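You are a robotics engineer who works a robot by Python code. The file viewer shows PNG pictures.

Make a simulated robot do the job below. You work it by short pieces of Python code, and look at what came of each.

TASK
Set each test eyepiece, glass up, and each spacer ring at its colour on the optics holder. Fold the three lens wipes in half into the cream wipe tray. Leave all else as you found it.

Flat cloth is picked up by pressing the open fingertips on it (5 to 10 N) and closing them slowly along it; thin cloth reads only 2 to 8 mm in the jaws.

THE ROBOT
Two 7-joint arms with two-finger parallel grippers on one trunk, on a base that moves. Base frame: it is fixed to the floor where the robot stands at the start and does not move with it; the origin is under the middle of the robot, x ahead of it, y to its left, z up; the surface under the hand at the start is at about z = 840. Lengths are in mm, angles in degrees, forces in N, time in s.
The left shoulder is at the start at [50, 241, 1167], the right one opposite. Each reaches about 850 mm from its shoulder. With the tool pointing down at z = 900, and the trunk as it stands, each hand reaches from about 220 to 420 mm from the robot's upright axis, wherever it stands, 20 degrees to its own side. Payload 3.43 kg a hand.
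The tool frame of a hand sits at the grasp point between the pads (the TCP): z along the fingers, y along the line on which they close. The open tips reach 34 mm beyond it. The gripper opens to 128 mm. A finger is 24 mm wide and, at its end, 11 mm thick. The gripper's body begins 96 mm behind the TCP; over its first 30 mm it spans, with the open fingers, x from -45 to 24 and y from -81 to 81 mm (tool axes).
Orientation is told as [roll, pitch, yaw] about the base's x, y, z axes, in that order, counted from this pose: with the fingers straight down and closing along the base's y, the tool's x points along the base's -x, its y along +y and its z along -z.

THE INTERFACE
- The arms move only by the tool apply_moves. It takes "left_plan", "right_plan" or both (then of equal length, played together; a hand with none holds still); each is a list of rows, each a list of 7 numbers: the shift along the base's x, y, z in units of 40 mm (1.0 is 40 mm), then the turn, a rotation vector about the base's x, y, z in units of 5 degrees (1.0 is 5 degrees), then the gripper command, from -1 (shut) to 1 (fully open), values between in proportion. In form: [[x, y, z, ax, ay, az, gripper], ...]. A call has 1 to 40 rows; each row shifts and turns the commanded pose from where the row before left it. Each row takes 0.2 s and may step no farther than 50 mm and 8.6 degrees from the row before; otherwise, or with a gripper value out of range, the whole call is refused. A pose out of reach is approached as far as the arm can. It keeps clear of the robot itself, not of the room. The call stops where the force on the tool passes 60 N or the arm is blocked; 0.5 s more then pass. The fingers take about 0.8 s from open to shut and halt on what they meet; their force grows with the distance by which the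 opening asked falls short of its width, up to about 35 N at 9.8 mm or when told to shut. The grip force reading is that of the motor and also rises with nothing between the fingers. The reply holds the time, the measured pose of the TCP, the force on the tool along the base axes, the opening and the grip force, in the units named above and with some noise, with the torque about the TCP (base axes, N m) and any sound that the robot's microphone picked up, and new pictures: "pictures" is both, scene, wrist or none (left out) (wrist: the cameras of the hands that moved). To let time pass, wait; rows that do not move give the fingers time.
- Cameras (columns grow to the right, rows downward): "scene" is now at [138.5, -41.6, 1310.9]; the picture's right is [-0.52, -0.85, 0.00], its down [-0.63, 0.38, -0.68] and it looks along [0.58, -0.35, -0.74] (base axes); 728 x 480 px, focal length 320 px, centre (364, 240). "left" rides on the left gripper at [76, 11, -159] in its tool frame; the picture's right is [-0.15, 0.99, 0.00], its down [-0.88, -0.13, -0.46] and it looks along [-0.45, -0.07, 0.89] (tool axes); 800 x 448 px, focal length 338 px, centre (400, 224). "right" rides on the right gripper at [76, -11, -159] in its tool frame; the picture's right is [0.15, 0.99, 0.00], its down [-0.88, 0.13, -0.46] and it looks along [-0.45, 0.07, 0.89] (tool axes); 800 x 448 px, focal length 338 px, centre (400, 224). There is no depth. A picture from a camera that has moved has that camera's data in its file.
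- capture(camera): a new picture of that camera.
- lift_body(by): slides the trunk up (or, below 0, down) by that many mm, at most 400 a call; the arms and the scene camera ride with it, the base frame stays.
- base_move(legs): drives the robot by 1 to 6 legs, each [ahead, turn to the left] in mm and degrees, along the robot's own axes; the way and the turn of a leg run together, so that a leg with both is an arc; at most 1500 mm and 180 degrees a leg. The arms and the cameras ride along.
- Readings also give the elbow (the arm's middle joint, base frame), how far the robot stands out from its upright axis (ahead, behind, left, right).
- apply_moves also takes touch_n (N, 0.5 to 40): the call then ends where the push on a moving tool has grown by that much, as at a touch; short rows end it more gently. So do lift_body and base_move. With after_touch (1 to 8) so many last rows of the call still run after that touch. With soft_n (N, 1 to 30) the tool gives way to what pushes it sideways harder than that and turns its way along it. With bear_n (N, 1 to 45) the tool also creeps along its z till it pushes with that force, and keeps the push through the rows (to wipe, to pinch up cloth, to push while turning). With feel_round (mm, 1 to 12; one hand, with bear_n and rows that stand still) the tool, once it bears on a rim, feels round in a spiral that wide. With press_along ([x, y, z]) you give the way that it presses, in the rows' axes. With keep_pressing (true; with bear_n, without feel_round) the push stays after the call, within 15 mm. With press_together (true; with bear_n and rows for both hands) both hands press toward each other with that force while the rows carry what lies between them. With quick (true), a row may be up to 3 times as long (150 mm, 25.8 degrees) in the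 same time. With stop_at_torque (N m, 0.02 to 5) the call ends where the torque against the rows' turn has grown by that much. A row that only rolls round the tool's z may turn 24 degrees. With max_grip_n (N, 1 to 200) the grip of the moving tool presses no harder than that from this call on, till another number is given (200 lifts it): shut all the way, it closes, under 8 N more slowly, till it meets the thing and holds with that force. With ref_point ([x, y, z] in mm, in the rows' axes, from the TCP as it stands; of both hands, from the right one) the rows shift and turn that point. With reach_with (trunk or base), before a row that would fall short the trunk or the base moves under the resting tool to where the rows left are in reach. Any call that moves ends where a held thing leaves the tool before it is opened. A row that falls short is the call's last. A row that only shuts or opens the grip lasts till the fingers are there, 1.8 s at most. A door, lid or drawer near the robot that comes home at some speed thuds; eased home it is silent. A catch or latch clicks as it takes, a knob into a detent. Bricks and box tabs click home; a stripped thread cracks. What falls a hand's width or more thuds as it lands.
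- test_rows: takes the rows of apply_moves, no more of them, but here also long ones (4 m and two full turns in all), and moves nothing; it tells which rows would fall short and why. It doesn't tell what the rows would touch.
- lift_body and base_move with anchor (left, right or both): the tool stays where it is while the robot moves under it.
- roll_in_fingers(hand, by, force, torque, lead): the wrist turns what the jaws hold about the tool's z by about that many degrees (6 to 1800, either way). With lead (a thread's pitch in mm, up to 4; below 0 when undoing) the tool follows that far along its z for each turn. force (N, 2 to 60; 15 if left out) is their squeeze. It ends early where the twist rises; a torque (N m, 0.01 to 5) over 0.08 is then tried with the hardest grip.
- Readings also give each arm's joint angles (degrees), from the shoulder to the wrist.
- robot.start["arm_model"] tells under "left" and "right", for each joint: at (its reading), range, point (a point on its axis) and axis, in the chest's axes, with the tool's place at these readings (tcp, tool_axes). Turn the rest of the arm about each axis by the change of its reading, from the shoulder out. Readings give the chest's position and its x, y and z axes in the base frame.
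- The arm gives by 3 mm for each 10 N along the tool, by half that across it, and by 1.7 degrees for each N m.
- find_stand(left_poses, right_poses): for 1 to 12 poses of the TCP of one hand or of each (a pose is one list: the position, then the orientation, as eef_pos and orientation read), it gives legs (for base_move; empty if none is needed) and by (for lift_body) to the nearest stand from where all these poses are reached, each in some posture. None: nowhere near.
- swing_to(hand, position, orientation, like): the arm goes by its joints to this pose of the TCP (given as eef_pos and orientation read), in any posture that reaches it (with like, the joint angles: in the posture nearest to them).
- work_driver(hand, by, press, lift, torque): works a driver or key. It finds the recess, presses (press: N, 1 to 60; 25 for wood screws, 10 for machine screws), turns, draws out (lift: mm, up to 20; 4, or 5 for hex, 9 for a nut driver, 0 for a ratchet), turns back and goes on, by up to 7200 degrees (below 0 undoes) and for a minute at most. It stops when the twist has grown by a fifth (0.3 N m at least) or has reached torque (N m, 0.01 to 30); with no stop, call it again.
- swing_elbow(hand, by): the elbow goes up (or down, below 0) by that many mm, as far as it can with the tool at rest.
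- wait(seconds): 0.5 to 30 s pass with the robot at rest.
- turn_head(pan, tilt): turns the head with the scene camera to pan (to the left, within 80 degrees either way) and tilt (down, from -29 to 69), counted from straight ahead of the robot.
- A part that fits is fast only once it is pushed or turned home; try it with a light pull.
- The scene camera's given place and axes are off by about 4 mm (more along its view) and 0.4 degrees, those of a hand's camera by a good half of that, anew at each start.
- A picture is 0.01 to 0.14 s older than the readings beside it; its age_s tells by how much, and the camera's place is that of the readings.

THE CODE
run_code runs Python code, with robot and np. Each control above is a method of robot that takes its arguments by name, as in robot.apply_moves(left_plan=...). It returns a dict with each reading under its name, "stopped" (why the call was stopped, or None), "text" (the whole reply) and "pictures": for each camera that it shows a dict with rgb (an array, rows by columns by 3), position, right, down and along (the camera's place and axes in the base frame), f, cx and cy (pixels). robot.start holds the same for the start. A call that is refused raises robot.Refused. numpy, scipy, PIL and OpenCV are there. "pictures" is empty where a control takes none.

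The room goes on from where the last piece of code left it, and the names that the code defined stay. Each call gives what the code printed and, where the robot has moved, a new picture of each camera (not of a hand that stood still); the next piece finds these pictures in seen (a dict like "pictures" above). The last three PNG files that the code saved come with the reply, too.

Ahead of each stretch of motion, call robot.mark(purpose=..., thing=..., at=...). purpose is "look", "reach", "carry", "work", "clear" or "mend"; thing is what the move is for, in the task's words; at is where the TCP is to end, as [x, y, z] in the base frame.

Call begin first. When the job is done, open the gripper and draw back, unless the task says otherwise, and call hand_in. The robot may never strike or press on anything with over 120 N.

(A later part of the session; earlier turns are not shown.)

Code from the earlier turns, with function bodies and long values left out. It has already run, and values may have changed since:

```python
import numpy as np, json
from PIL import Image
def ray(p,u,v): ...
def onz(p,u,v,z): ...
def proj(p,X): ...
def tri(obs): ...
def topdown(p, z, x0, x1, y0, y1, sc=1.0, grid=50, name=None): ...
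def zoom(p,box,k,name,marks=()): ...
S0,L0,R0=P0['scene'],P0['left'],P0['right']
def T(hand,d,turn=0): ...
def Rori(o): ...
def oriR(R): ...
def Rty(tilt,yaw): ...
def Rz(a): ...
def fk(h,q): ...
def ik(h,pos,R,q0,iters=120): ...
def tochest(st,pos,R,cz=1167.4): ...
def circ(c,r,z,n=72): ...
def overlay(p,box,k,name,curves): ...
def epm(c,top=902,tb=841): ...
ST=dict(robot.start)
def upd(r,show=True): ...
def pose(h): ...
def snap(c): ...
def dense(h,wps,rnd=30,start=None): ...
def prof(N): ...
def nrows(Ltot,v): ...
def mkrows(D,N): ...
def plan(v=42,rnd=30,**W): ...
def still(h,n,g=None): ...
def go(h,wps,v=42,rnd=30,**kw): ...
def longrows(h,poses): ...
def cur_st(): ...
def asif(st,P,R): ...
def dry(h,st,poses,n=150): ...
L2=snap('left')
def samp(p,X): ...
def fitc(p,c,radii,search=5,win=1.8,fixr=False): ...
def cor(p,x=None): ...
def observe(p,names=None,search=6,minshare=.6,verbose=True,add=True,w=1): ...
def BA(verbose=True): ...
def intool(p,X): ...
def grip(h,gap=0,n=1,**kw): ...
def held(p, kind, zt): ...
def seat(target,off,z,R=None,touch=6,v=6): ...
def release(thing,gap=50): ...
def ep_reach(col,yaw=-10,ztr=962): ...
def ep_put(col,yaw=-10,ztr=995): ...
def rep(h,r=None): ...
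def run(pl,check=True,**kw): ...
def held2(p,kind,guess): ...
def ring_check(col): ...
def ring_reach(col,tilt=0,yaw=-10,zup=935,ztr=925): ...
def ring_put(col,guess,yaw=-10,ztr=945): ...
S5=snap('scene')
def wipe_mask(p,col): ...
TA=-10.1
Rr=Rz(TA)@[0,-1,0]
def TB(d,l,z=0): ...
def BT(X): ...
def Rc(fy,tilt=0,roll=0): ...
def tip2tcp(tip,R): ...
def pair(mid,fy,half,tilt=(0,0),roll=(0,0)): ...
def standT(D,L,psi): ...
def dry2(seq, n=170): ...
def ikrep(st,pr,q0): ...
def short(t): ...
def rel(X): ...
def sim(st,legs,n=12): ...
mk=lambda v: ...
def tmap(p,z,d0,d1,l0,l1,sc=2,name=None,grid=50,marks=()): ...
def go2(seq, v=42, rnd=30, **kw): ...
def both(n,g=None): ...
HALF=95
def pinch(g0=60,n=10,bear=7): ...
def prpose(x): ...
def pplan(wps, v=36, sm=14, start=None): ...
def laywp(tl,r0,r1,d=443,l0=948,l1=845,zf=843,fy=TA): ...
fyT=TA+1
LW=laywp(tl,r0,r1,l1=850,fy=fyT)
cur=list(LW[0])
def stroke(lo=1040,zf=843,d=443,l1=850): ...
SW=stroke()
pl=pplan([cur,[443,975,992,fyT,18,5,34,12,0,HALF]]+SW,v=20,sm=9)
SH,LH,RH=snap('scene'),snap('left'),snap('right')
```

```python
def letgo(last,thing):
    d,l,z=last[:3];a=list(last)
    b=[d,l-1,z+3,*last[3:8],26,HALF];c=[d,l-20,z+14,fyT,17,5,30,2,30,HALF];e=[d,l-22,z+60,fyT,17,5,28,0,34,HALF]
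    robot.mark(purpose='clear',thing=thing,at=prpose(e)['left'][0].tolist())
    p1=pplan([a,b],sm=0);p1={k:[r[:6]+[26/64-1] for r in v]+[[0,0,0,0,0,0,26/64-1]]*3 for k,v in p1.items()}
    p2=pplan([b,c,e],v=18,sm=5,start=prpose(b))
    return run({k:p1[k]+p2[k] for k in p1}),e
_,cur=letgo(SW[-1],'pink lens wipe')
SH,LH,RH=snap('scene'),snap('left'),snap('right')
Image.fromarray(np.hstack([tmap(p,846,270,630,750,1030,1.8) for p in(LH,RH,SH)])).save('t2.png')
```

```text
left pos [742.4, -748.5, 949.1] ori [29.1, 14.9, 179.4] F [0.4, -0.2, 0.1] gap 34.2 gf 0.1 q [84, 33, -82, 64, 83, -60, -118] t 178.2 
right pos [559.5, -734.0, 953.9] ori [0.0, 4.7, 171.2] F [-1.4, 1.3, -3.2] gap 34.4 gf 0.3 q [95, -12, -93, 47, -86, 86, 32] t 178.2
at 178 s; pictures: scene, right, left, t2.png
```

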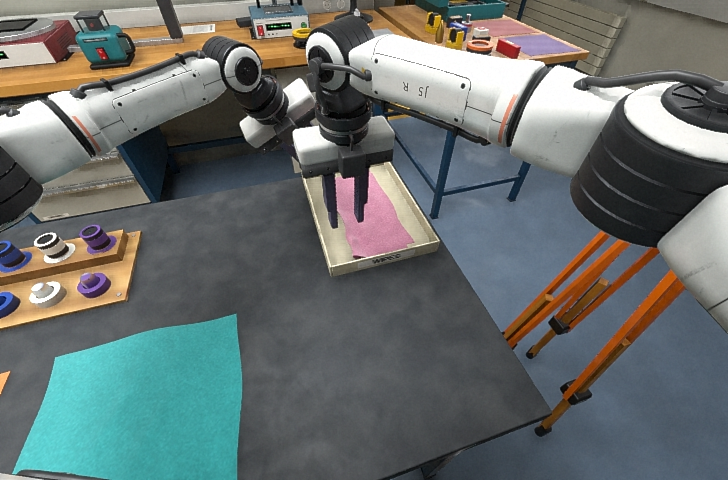

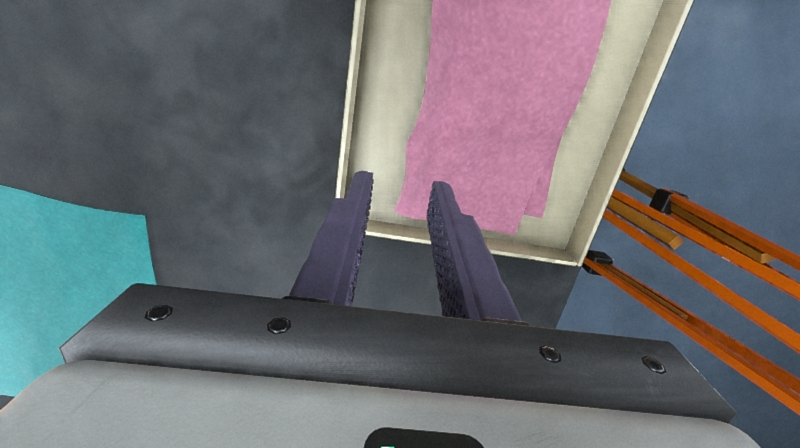

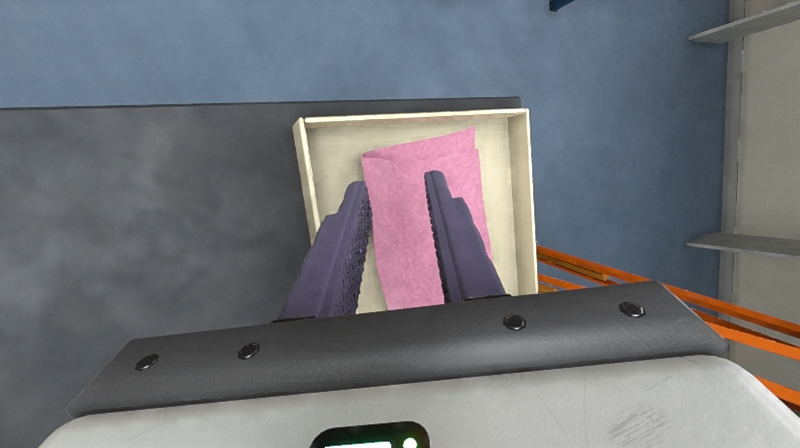

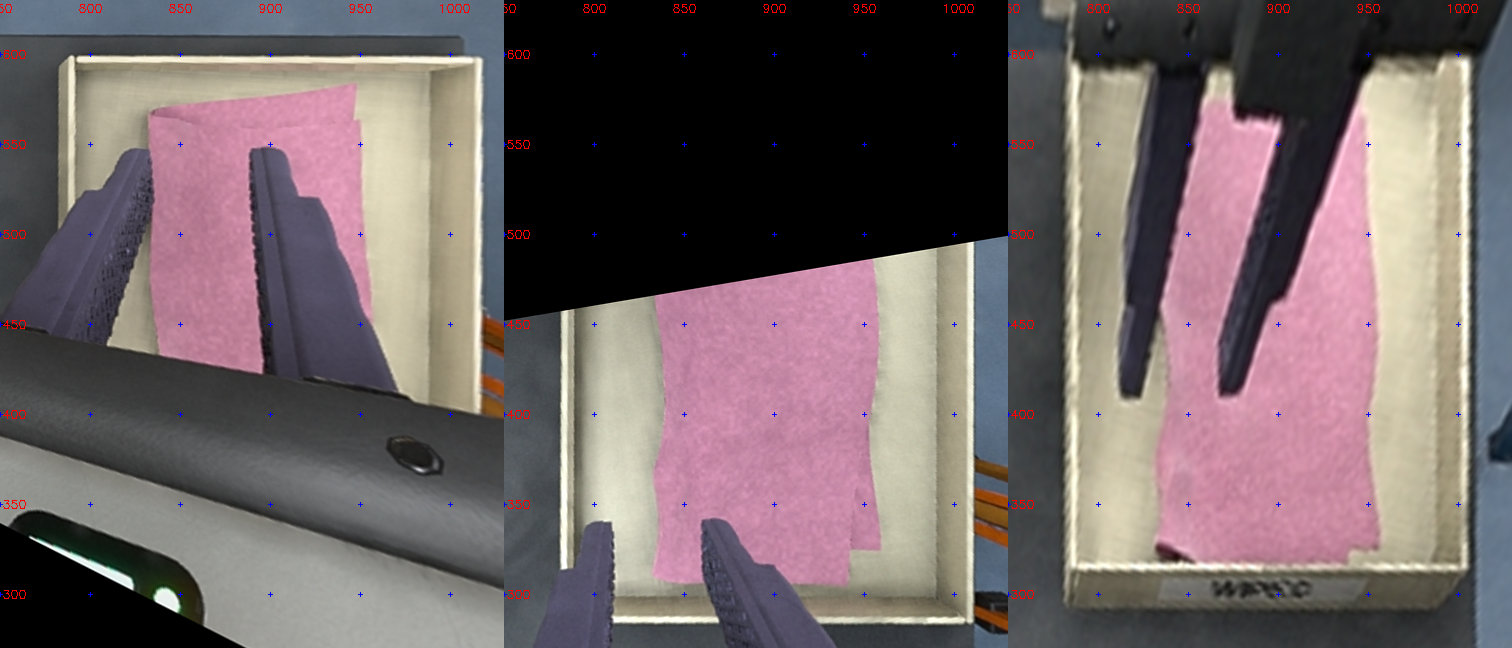

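```python
Image.fromarray(np.hstack([tmap(p,841.5,-20,320,320,660,1.5) for p in(S5,L0,L2)])).save('t1.png')
Image.fromarray(np.hstack([tmap(p,841.5,-20,320,0,340,1.5) for p in(S5,L0,S0)])).save('t2.png')
c=cur_st()
def topre(st,cen,fy,z=985,half=HALF,tilt=(0,0)):
    pr=pair(TB(*cen,z),fy,half,tilt);return {h:asif(st,*pr[h]) for h in pr}
for nm,cen,psis in(('teal',(148,489),(-10,-15,-20,-25)),('orange',(149,171),(-36,-40,-44))):
    for psi in psis:
        st=(c[0],c[1],TA-psi);a=topre(st,cen,TA+89);b=topre(st,cen,TA+89,841)
        pl={h+'_plan':longrows(h,[a[h],b[h],a[h]]) for h in a};print(nm,psi,short(robot.test_rows(**pl)['text']))
```

```text
teal -10 ok
teal -15 ok
teal -20 ok
teal -25 ok
orange -36 right: row 1, 2, 3 (row 1: the arm would meet the robot's body; short by 46.0
orange -40 right: row 1, 3 (row 1: the arm would meet the robot's body; short by 7.0
orange -44 left: row 1, 2, 3 (row 1: the arm is stretched; short by 8.0
at 178 s; pictures: scene, t1.png, t2.png
```

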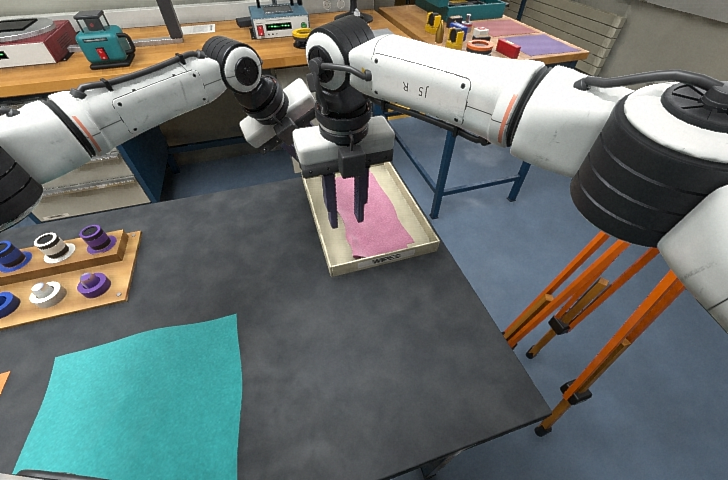

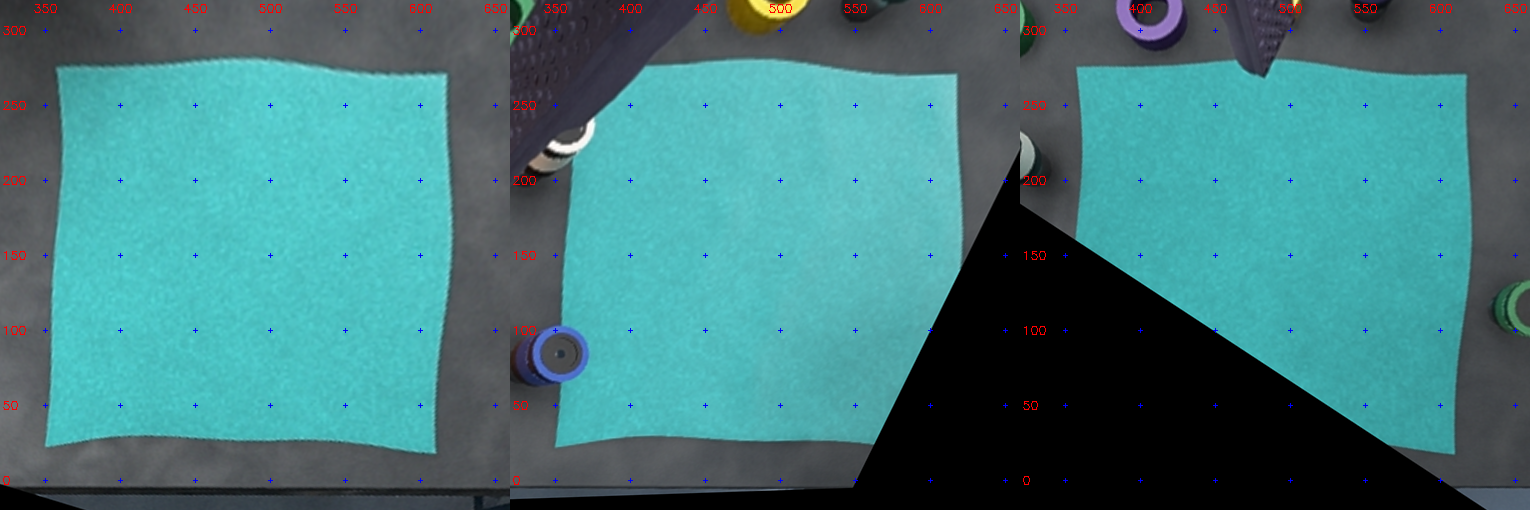

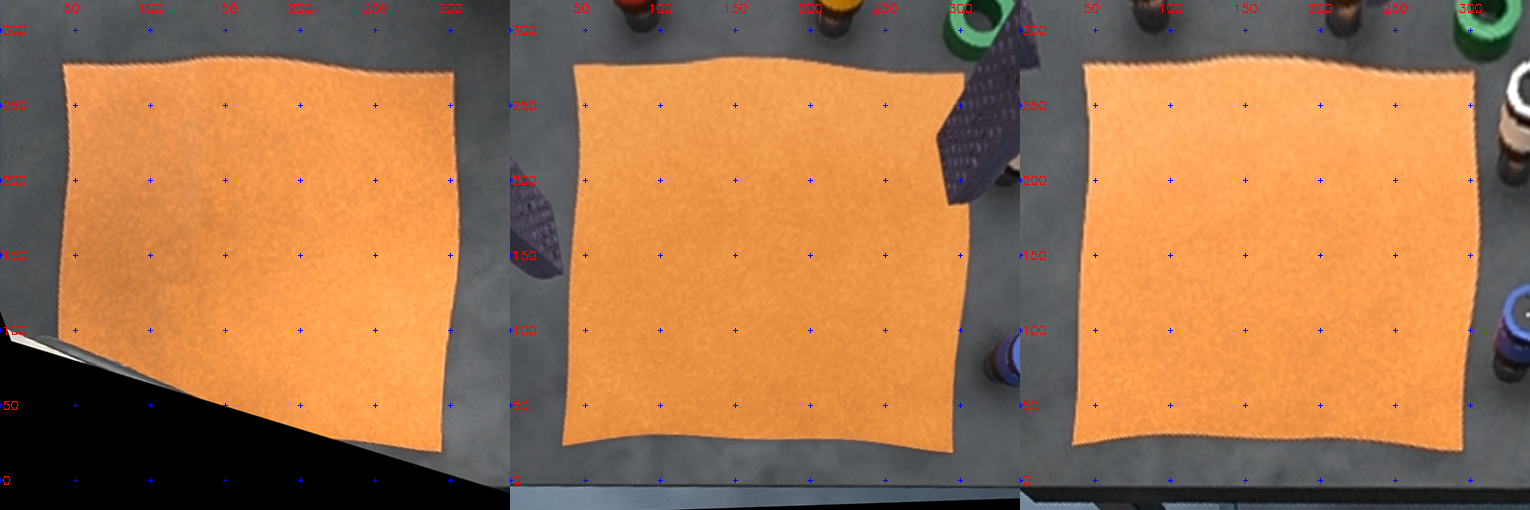

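```python
def now_params(gap):
    tL=pose('left')[0]+34*pose('left')[1][:,2];tR=pose('right')[0]+34*pose('right')[1][:,2];m=(tL+tR)/2;f=tL-tR
    return [*BT(m),m[2],np.degrees(np.arctan2(f[1],f[0])),*cur[4:8],gap,np.linalg.norm(f[:2])/2]
def to_ready(st,cen,fy,z=960,half=HALF):
    c=cur_st();m,_=asif(st,TB(*cen,z),np.eye(3));a=now_params(34);b=[*BT(m),z,fy+c[2]-st[2],0,0,0,0,60,half]
    mid=list(np.array(a)*.65+np.array(b)*.35);mid[2]=z
    return pplan([a,mid,b],v=40),b
cT=(149.5,488.5);fyTe=TA+90-1.4;c=cur_st();stT=(c[0],c[1],TA+12)
pl,cur=to_ready(stT,cT,fyTe)
robot.mark(purpose='reach',thing='teal lens wipe',at=TB(152,394,876).tolist())
run(pl)
r=upd(robot.base_move(legs=[[0,float(stT[2]-cur_st()[2])]]));print(r['stopped'],cur_st());rep('left');rep('right')
LP,RP,SP=snap('left'),snap('right'),snap('scene')
Image.fromarray(np.hstack([tmap(p,841.5,-20,320,320,660,1.5) for p in(LP,RP,SP)])).save('t1.png')
```

```text
left pos [505.9, -548.3, 994.3] ori [0.0, -0.2, -139.0] F [0.0, -0.6, 1.9] gap 59.1 gf 0.0 q [97, 54, -84, 119, 99, -98, -38] t 180.7 
right pos [361.8, -673.3, 993.6] ori [0.0, 0.3, -139.0] F [1.7, 1.2, -0.3] gap 60.5 gf 0.0 q [100, 9, -87, 105, -79, 91, 20] t 180.7 
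None (65.4, -499.2, np.float64(1.6846843178962914))
left pos [447.2, -272.7, 993.5] ori [-0.1, -0.2, -102.0] F [-1.3, 0.5, 1.7] gap 59.1 gf 0.1 q [96, 54, -84, 118, 99, -98, -38] t 182.9 
right pos [407.5, -459.0, 993.4] ori [0.0, 0.2, -102.0] F [0.1, 0.7, -0.1] gap 60.5 gf 0.1 q [100, 9, -88, 105, -79, 91, 20] t 182.9
at 183 s; pictures: scene, right, left, t1.png
```

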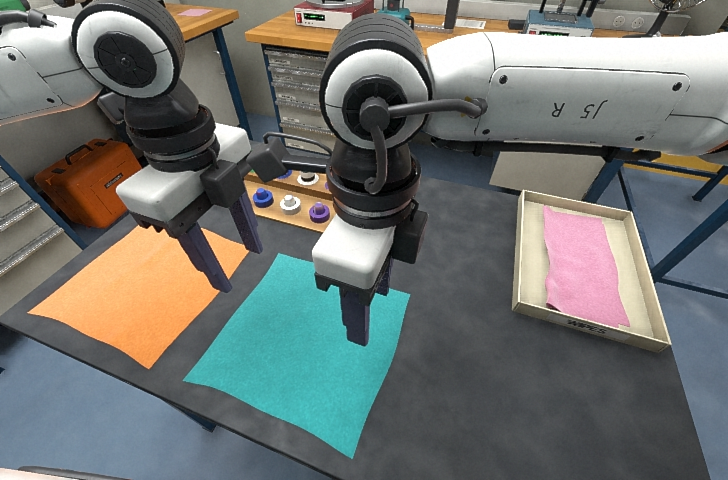

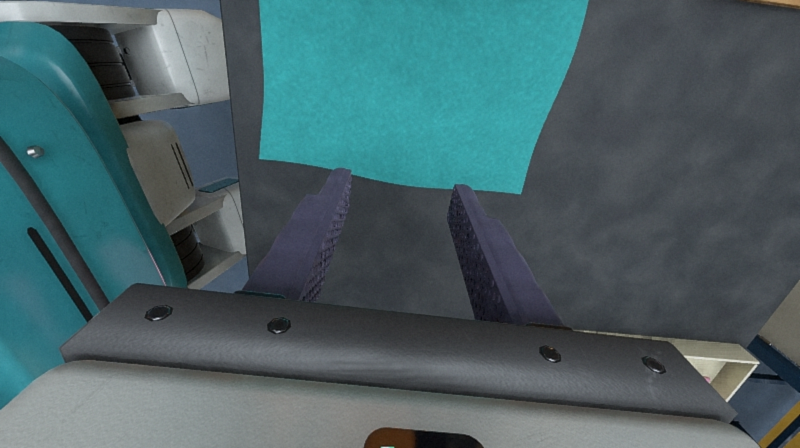

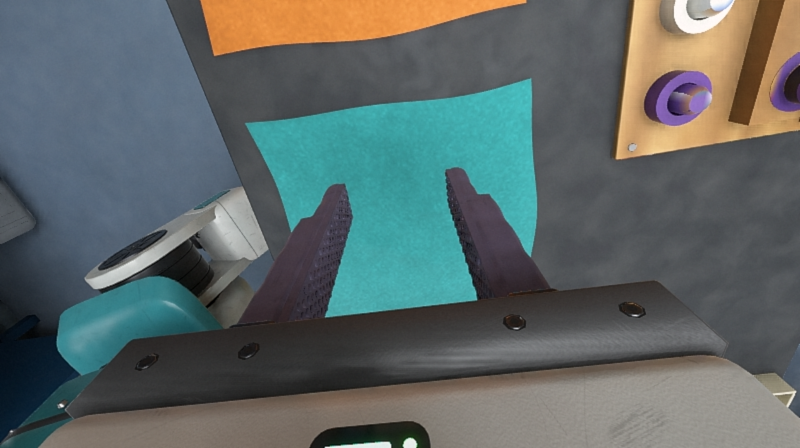

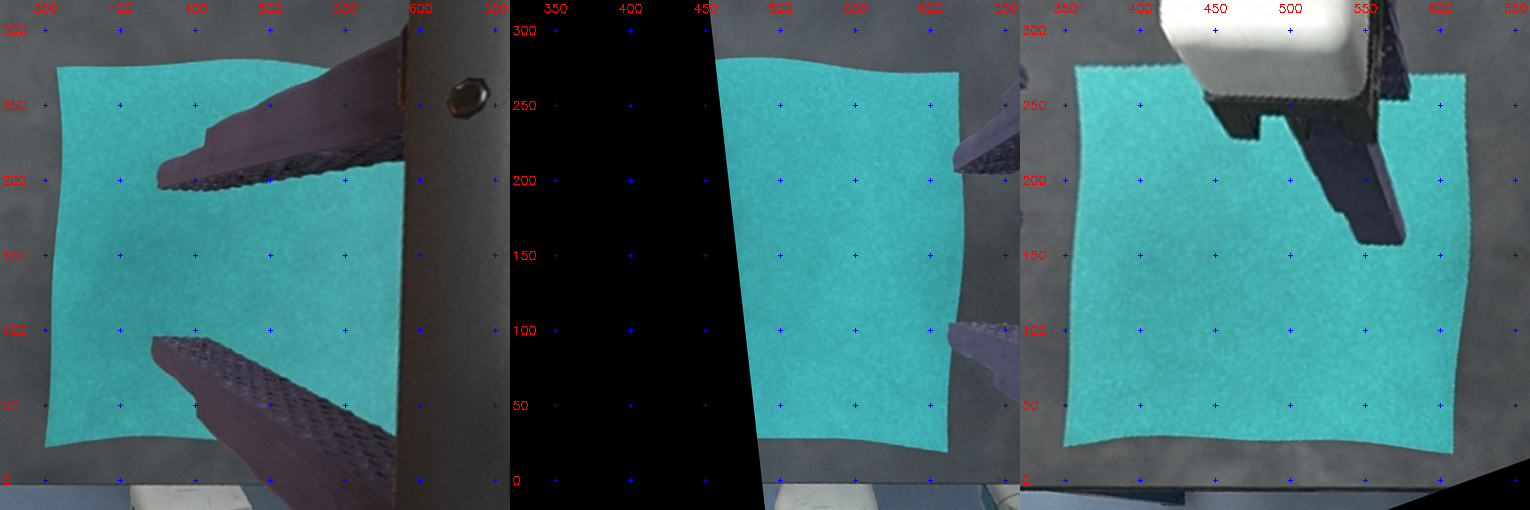

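```python
cT=(149,488.5);fyTe=TA+90-1.8
go2([(pair(TB(*cT,885),fyTe,HALF),60),(pair(TB(*cT,844),fyTe,HALF),60)],v=35)
run(both(4),check=False,bear_n=8)
robot.mark(purpose='work',thing='teal lens wipe',at=ST['left_eef_pos'])
pinch(n=8,bear=8)
LP,RP,SP=snap('left'),snap('right'),snap('scene')
Image.fromarray(np.hstack([tmap(p,841.5,-20,320,320,660,1.5) for p in(LP,RP,SP)])).save('t1.png')
```

```text
left pos [445.9, -270.4, 877.9] ori [-0.1, -0.2, -102.0] F [-0.1, 0.3, 0.6] gap 59.1 gf 0.1 q [84, 54, -92, 119, 83, -85, -38] t 184.3 
right pos [406.2, -456.4, 878.2] ori [-0.1, 0.0, -101.9] F [-1.8, 1.6, 1.3] gap 60.5 gf 0.0 q [90, 8, -98, 105, -93, 82, 21] t 184.3 
left pos [445.6, -270.4, 875.4] ori [0.1, 0.0, -101.9] F [-1.6, 1.0, 6.5] gap 59.1 gf 0.1 q [83, 54, -92, 119, 83, -85, -38] t 185.4 
right pos [405.9, -456.6, 875.5] ori [0.1, 0.1, -101.9] F [-0.7, 0.6, 10.6] gap 60.5 gf 0.1 q [89, 8, -99, 105, -93, 82, 21] t 185.4 
left pos [444.8, -271.4, 875.6] ori [0.1, 0.1, -102.0] F [-1.2, -0.5, 1.7] gap 15.1 gf 0.2 q [83, 54, -92, 120, 82, -85, -38] t 189.5 stopped in row 6 (right hand): the held thing left the tool; the comma
right pos [406.2, -456.2, 875.7] ori [0.1, 0.2, -101.9] F [-1.6, 1.3, 3.3] gap 13.2 gf 0.1 q [89, 8, -99, 105, -93, 82, 21] t 189.5 stopped in row 6 (right hand): the held thing left the tool; the comma
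at 190 s; pictures: scene, right, left, t1.png
```

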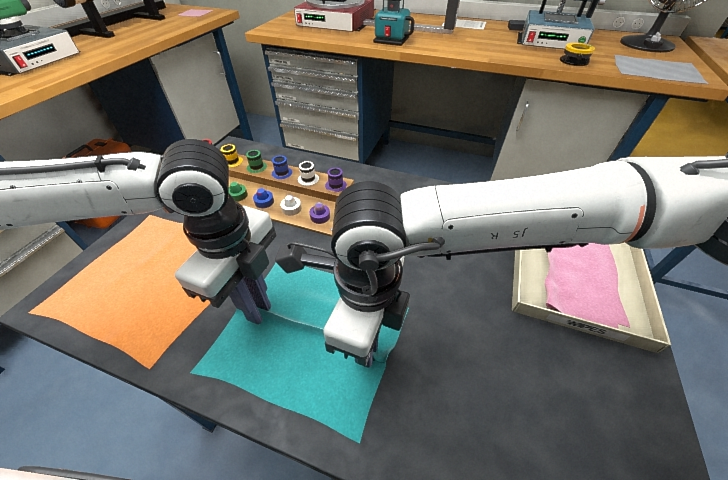

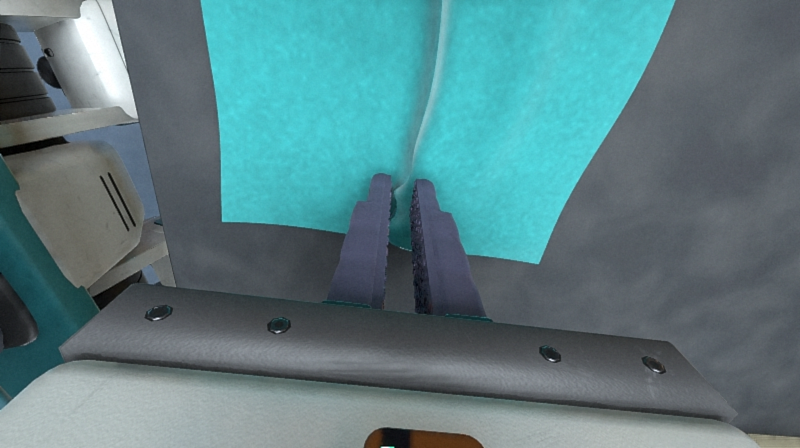

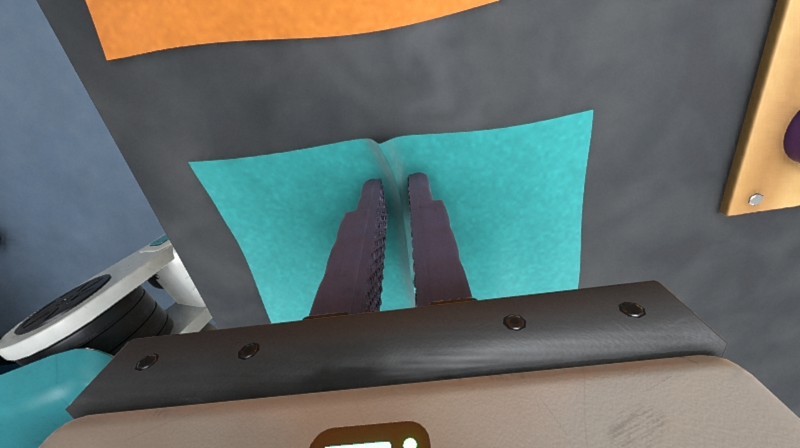

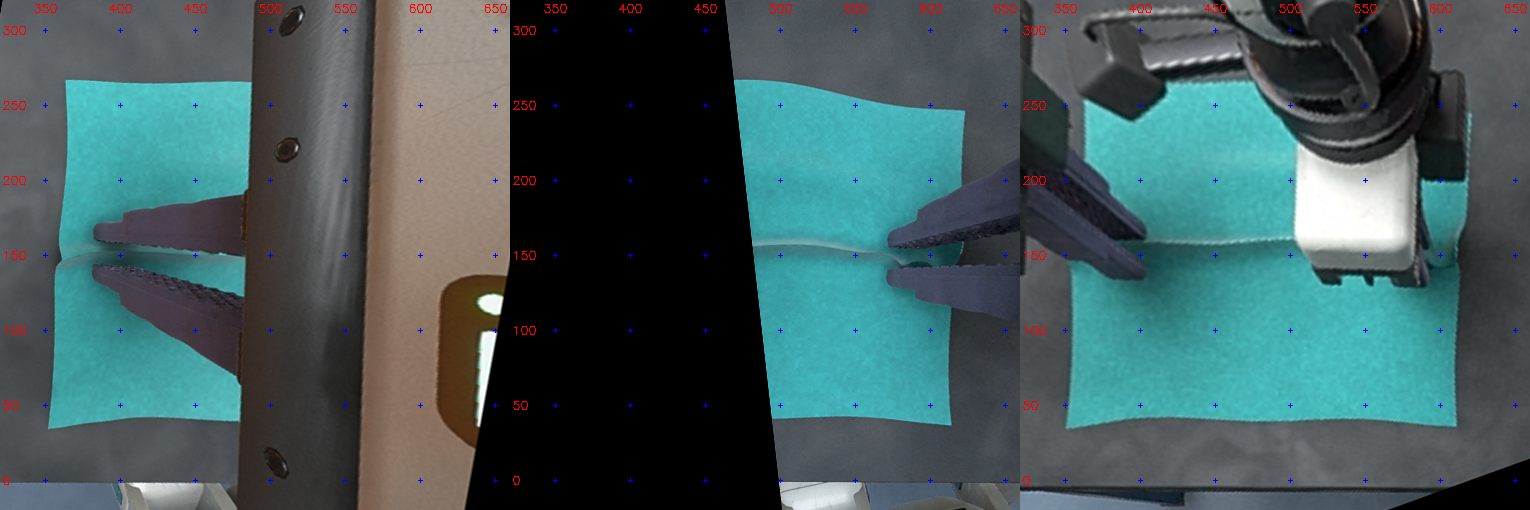

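```python
pinch(g0=14,n=2,bear=7)
LP,RP,SP=snap('left'),snap('right'),snap('scene')
Image.fromarray(np.hstack([tmap(p,841.5,-20,320,320,660,1.5) for p in(LP,RP,SP)])).save('t1.png')
```

```text
left pos [445.1, -271.7, 875.4] ori [0.3, 0.2, -101.9] F [-0.9, 0.2, 7.1] gap 2.2 gf 35.3 q [83, 54, -92, 120, 82, -85, -38] t 191.9 
right pos [406.4, -455.5, 875.6] ori [0.0, 0.1, -101.8] F [-2.0, 0.8, 7.4] gap 2.2 gf 35.3 q [89, 8, -99, 105, -93, 82, 21] t 191.9
at 192 s; pictures: scene, right, left, t1.png
```

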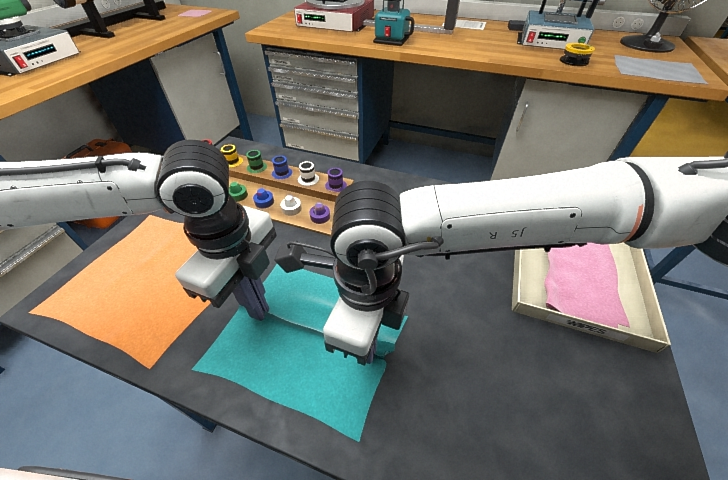

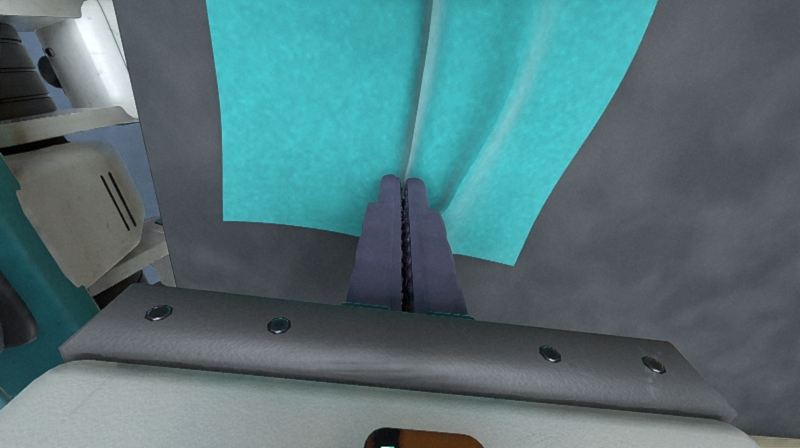

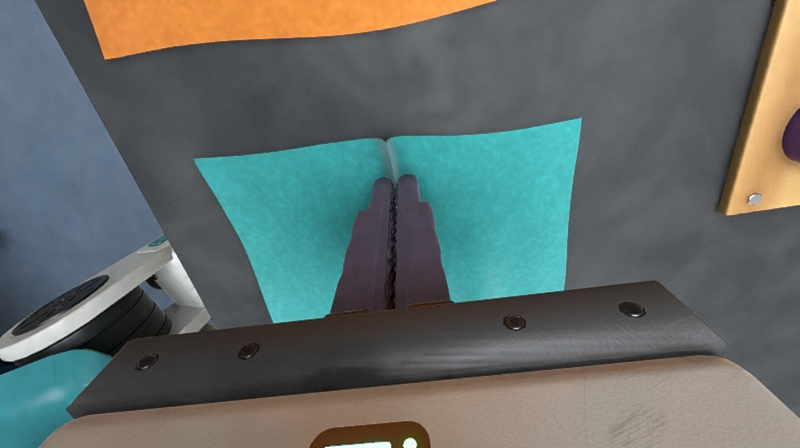

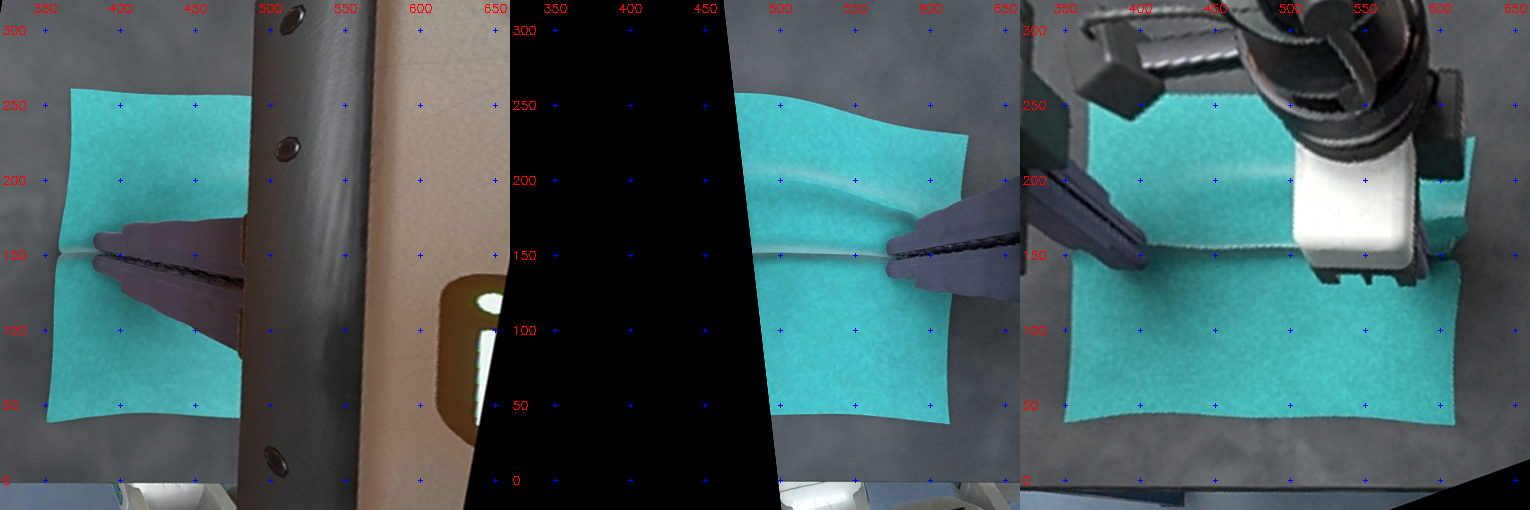

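```python
robot.mark(purpose='work',thing='teal lens wipe',at=TB(160,394,1030).tolist())
go2([(pair(TB(*cT,900),fyTe,HALF),0),(pair(TB(cT[0]+10,cT[1],1000),fyTe,HALF),0)],v=25)
SH=snap('scene');zoom(SH,(160,220,460,440),4,'z1.png')
```

```text
left pos [455.4, -272.4, 1031.9] ori [-0.1, -0.4, -101.9] F [-2.0, -2.3, 1.0] gap 2.2 gf 34.9 q [100, 52, -81, 114, 103, -102, -39] t 194.2 
right pos [416.8, -458.7, 1032.1] ori [0.0, 0.4, -101.9] F [-1.5, 2.5, -1.6] gap 2.2 gf 35.7 q [103, 9, -84, 101, -76, 95, 17] t 194.2
at 195 s; pictures: scene, right, left, z1.png
```

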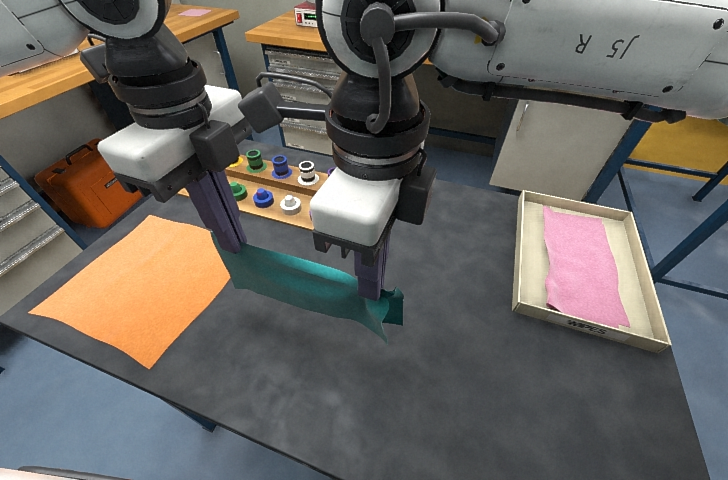

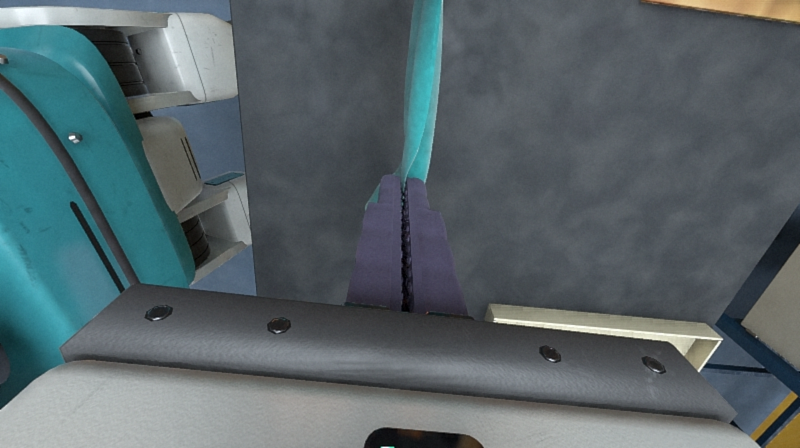

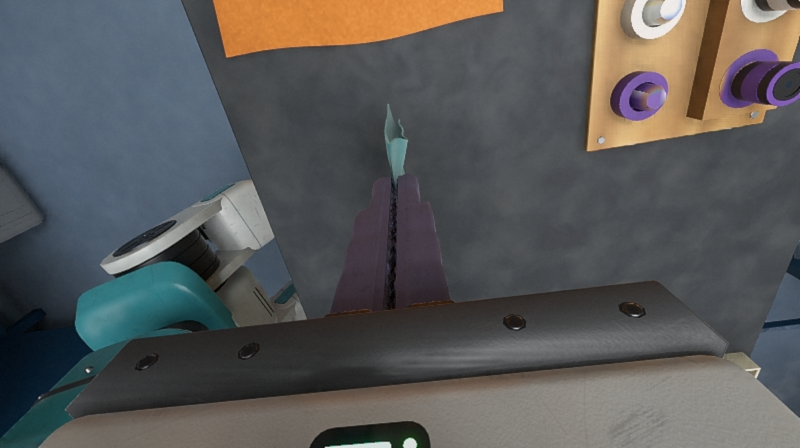

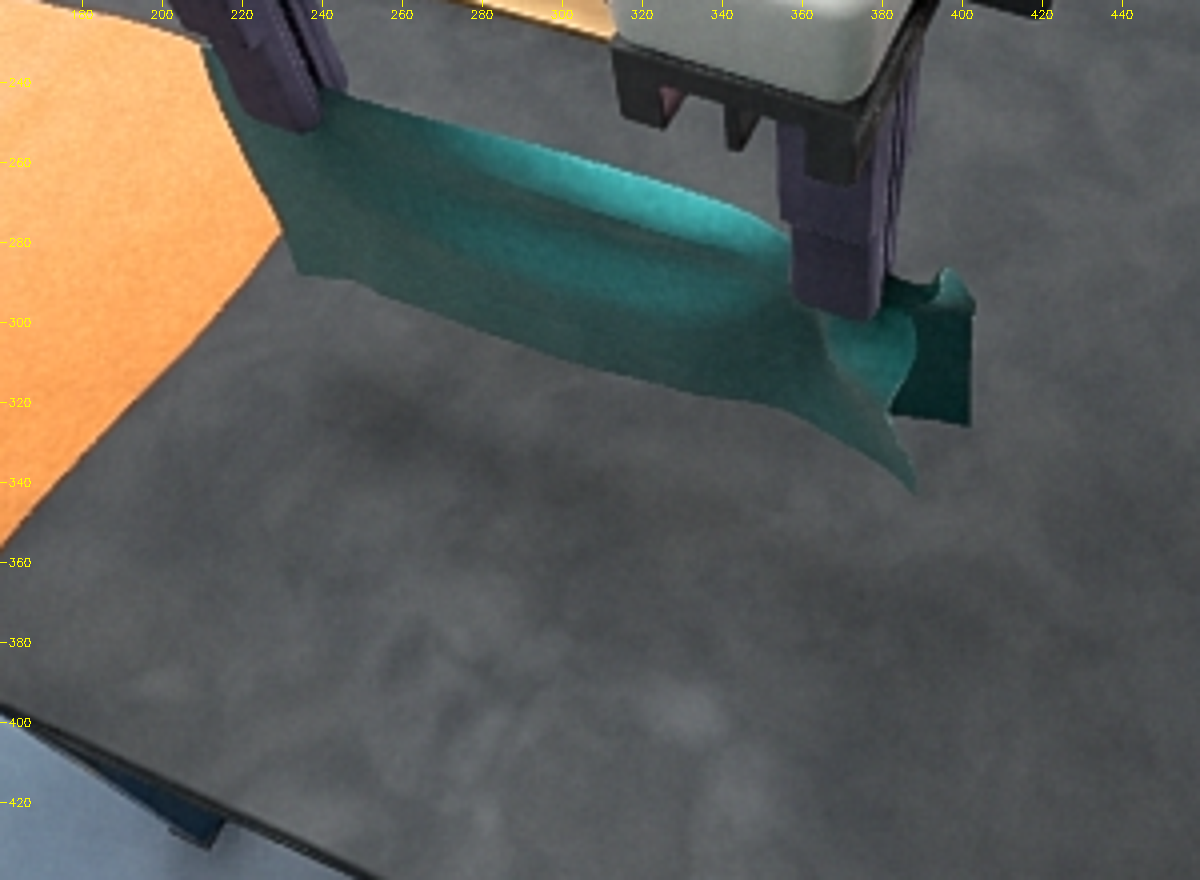

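```python
def carry_lay(thing,zf,l1,d=444):
    global cur
    cur=[0,0,0,0,0,0,0,0,0,HALF];a=now_params(0);a[9]=HALF
    SW=stroke(zf=zf,d=d,l1=l1);SW[3][2]=max(SW[3][2],886)
    m=list(np.array(a)*.45+np.array(SW[0])*.55);m[2]=998;m[1]-=15
    p1=pplan([a,m,SW[0],SW[1]],v=30,sm=12)
    p2=pplan(SW[1:],v=20,sm=9,start=prpose(SW[1]))
    pl={k:p1[k]+p2[k] for k in p1};print(len(pl['left_plan']))
    robot.mark(purpose='carry',thing=thing,at=prpose(SW[-1])['left'][0].tolist())
    run(pl);return SW
robot.mark(purpose='carry',thing='teal lens wipe',at=prpose(stroke(zf=849,l1=854)[-1])['left'][0].tolist())
r=upd(robot.base_move(legs=[[0,float(-35.6-cur_st()[2])]]));print(r['stopped'],cur_st());rep('left');rep('right')
assert ST['left_finger_gap']>1 and ST['right_finger_gap']>1
SW=carry_lay('teal lens wipe',849,854)
SH,LH,RH=snap('scene'),snap('left'),snap('right')
Image.fromarray(np.hstack([tmap(p,849,270,630,750,1030,1.8) for p in(LH,RH,SH)])).save('t2.png')
```

```text
None (65.4, -498.7, np.float64(-35.68953549610364))
left pos [512.1, -555.8, 1030.7] ori [-0.1, -0.3, -139.3] F [-2.7, -1.6, 0.6] gap 2.2 gf 35.0 q [99, 52, -81, 115, 102, -102, -39] t 197.6 
right pos [368.4, -680.4, 1031.5] ori [0.1, 0.4, -139.6] F [1.7, 3.3, 0.4] gap 2.2 gf 35.4 q [103, 9, -84, 102, -76, 95, 18] t 197.6 
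30
left pos [738.1, -773.8, 893.8] ori [31.3, 14.3, 179.3] F [-3.0, 0.0, 1.2] gap 2.2 gf 35.5 q [78, 29, -81, 59, 82, -53, -120] t 204.6 
right pos [557.3, -754.0, 899.4] ori [10.1, 5.0, 171.6] F [0.6, -0.8, 0.8] gap 2.2 gf 35.3 q [90, -15, -98, 45, -96, 86, 34] t 204.6
at 205 s; pictures: scene, right, left, t2.png
```

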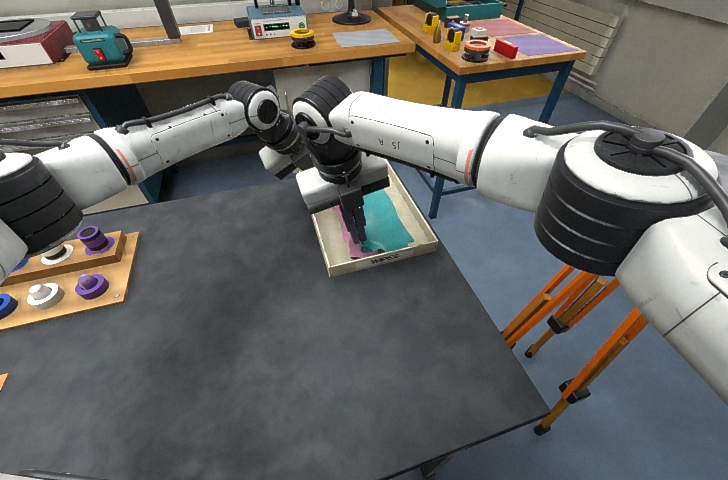

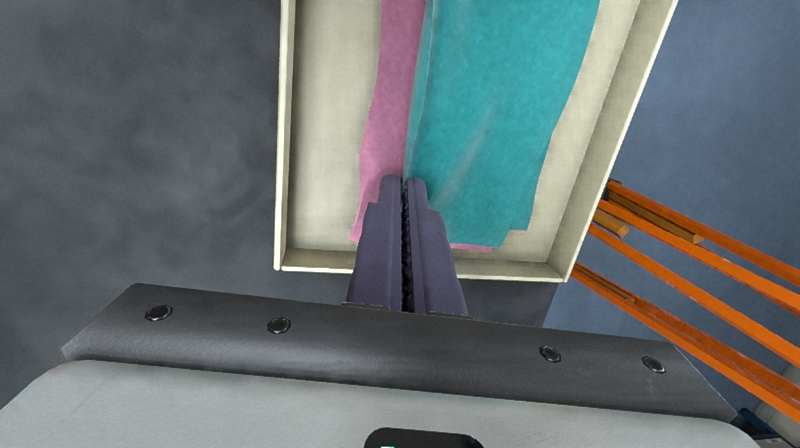

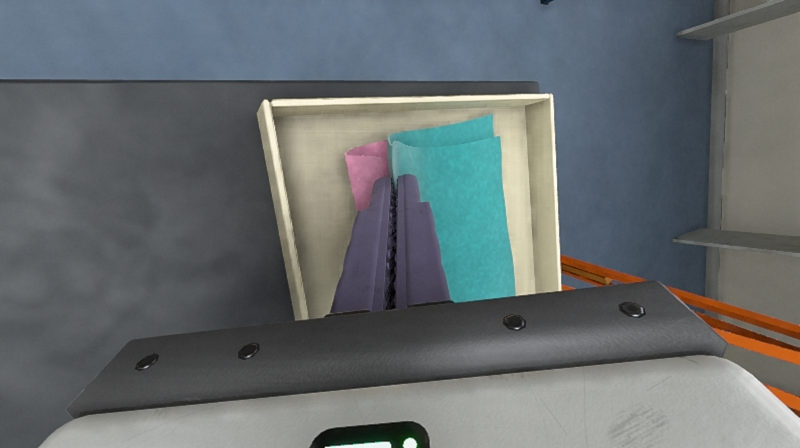

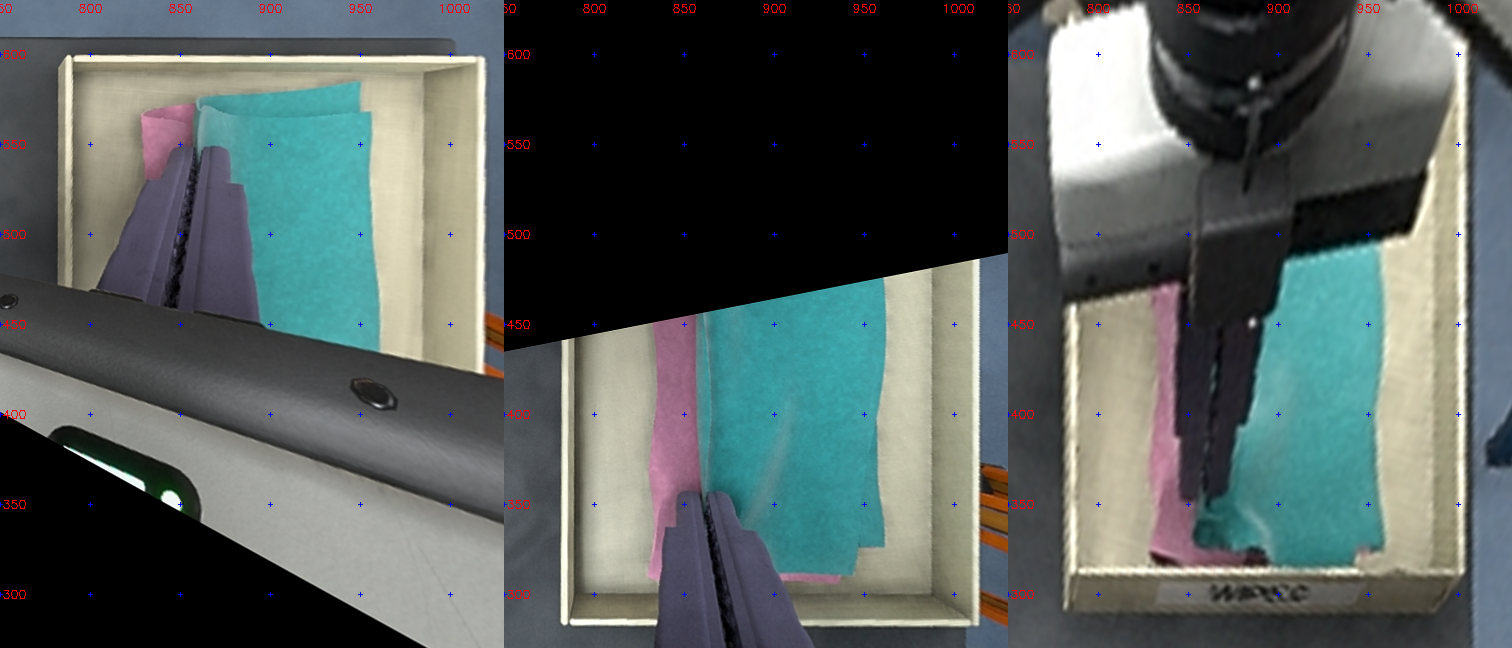

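```python
_,cur=letgo(SW[-1],'teal lens wipe')
SH,LH,RH=snap('scene'),snap('left'),snap('right')
Image.fromarray(np.hstack([tmap(p,849,270,630,750,1030,1.8) for p in(LH,RH,SH)])).save('t2.png')
c=cur_st()
for dl,psi in ((0,-42),(0,-43),(30,-38),(30,-41),(60,-32),(60,-36),(60,-40)):
  for cen,half in(((150,173),95),((150,178),92)):
    p_=np.array([c[0],c[1],0])-dl*Rr
    st=(p_[0],p_[1],TA-psi);a=topre(st,cen,TA+88.5,1000,half);b=topre(st,cen,TA+88.5,841,half)
    pl={h+'_plan':longrows(h,[a[h],b[h],a[h]]) for h in a};print(dl,psi,cen,short(robot.test_rows(**pl)['text']))
```

```text
left pos [742.9, -751.8, 955.0] ori [29.2, 15.4, 179.3] F [-0.1, 0.2, 0.5] gap 32.2 gf 0.2 q [84, 33, -80, 65, 81, -61, -118] t 207.4 
right pos [559.1, -738.8, 960.5] ori [0.1, 4.9, 171.2] F [-0.3, 0.0, -0.8] gap 32.2 gf 0.1 q [94, -11, -90, 47, -89, 88, 32] t 207.4 
0 -42 (150, 173) left: row 1, 3 (row 1: the arm is stretched; short by 3.0
0 -42 (150, 178) ok
0 -43 (150, 173) left: row 1, 3 (row 1: joint 4 at its end (1 is at the shoulder); short by 6.0
0 -43 (150, 178) left: row 3 (row 3: the arm is stretched; short by 10.0
30 -38 (150, 173) ok
30 -38 (150, 178) ok
30 -41 (150, 173) ok
30 -41 (150, 178) ok
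60 -32 (150, 173) ok
60 -32 (150, 178) ok
60 -36 (150, 173) ok
60 -36 (150, 178) ok
60 -40 (150, 173) ok
60 -40 (150, 178) ok
at 207 s; pictures: scene, right, left, t2.png
```

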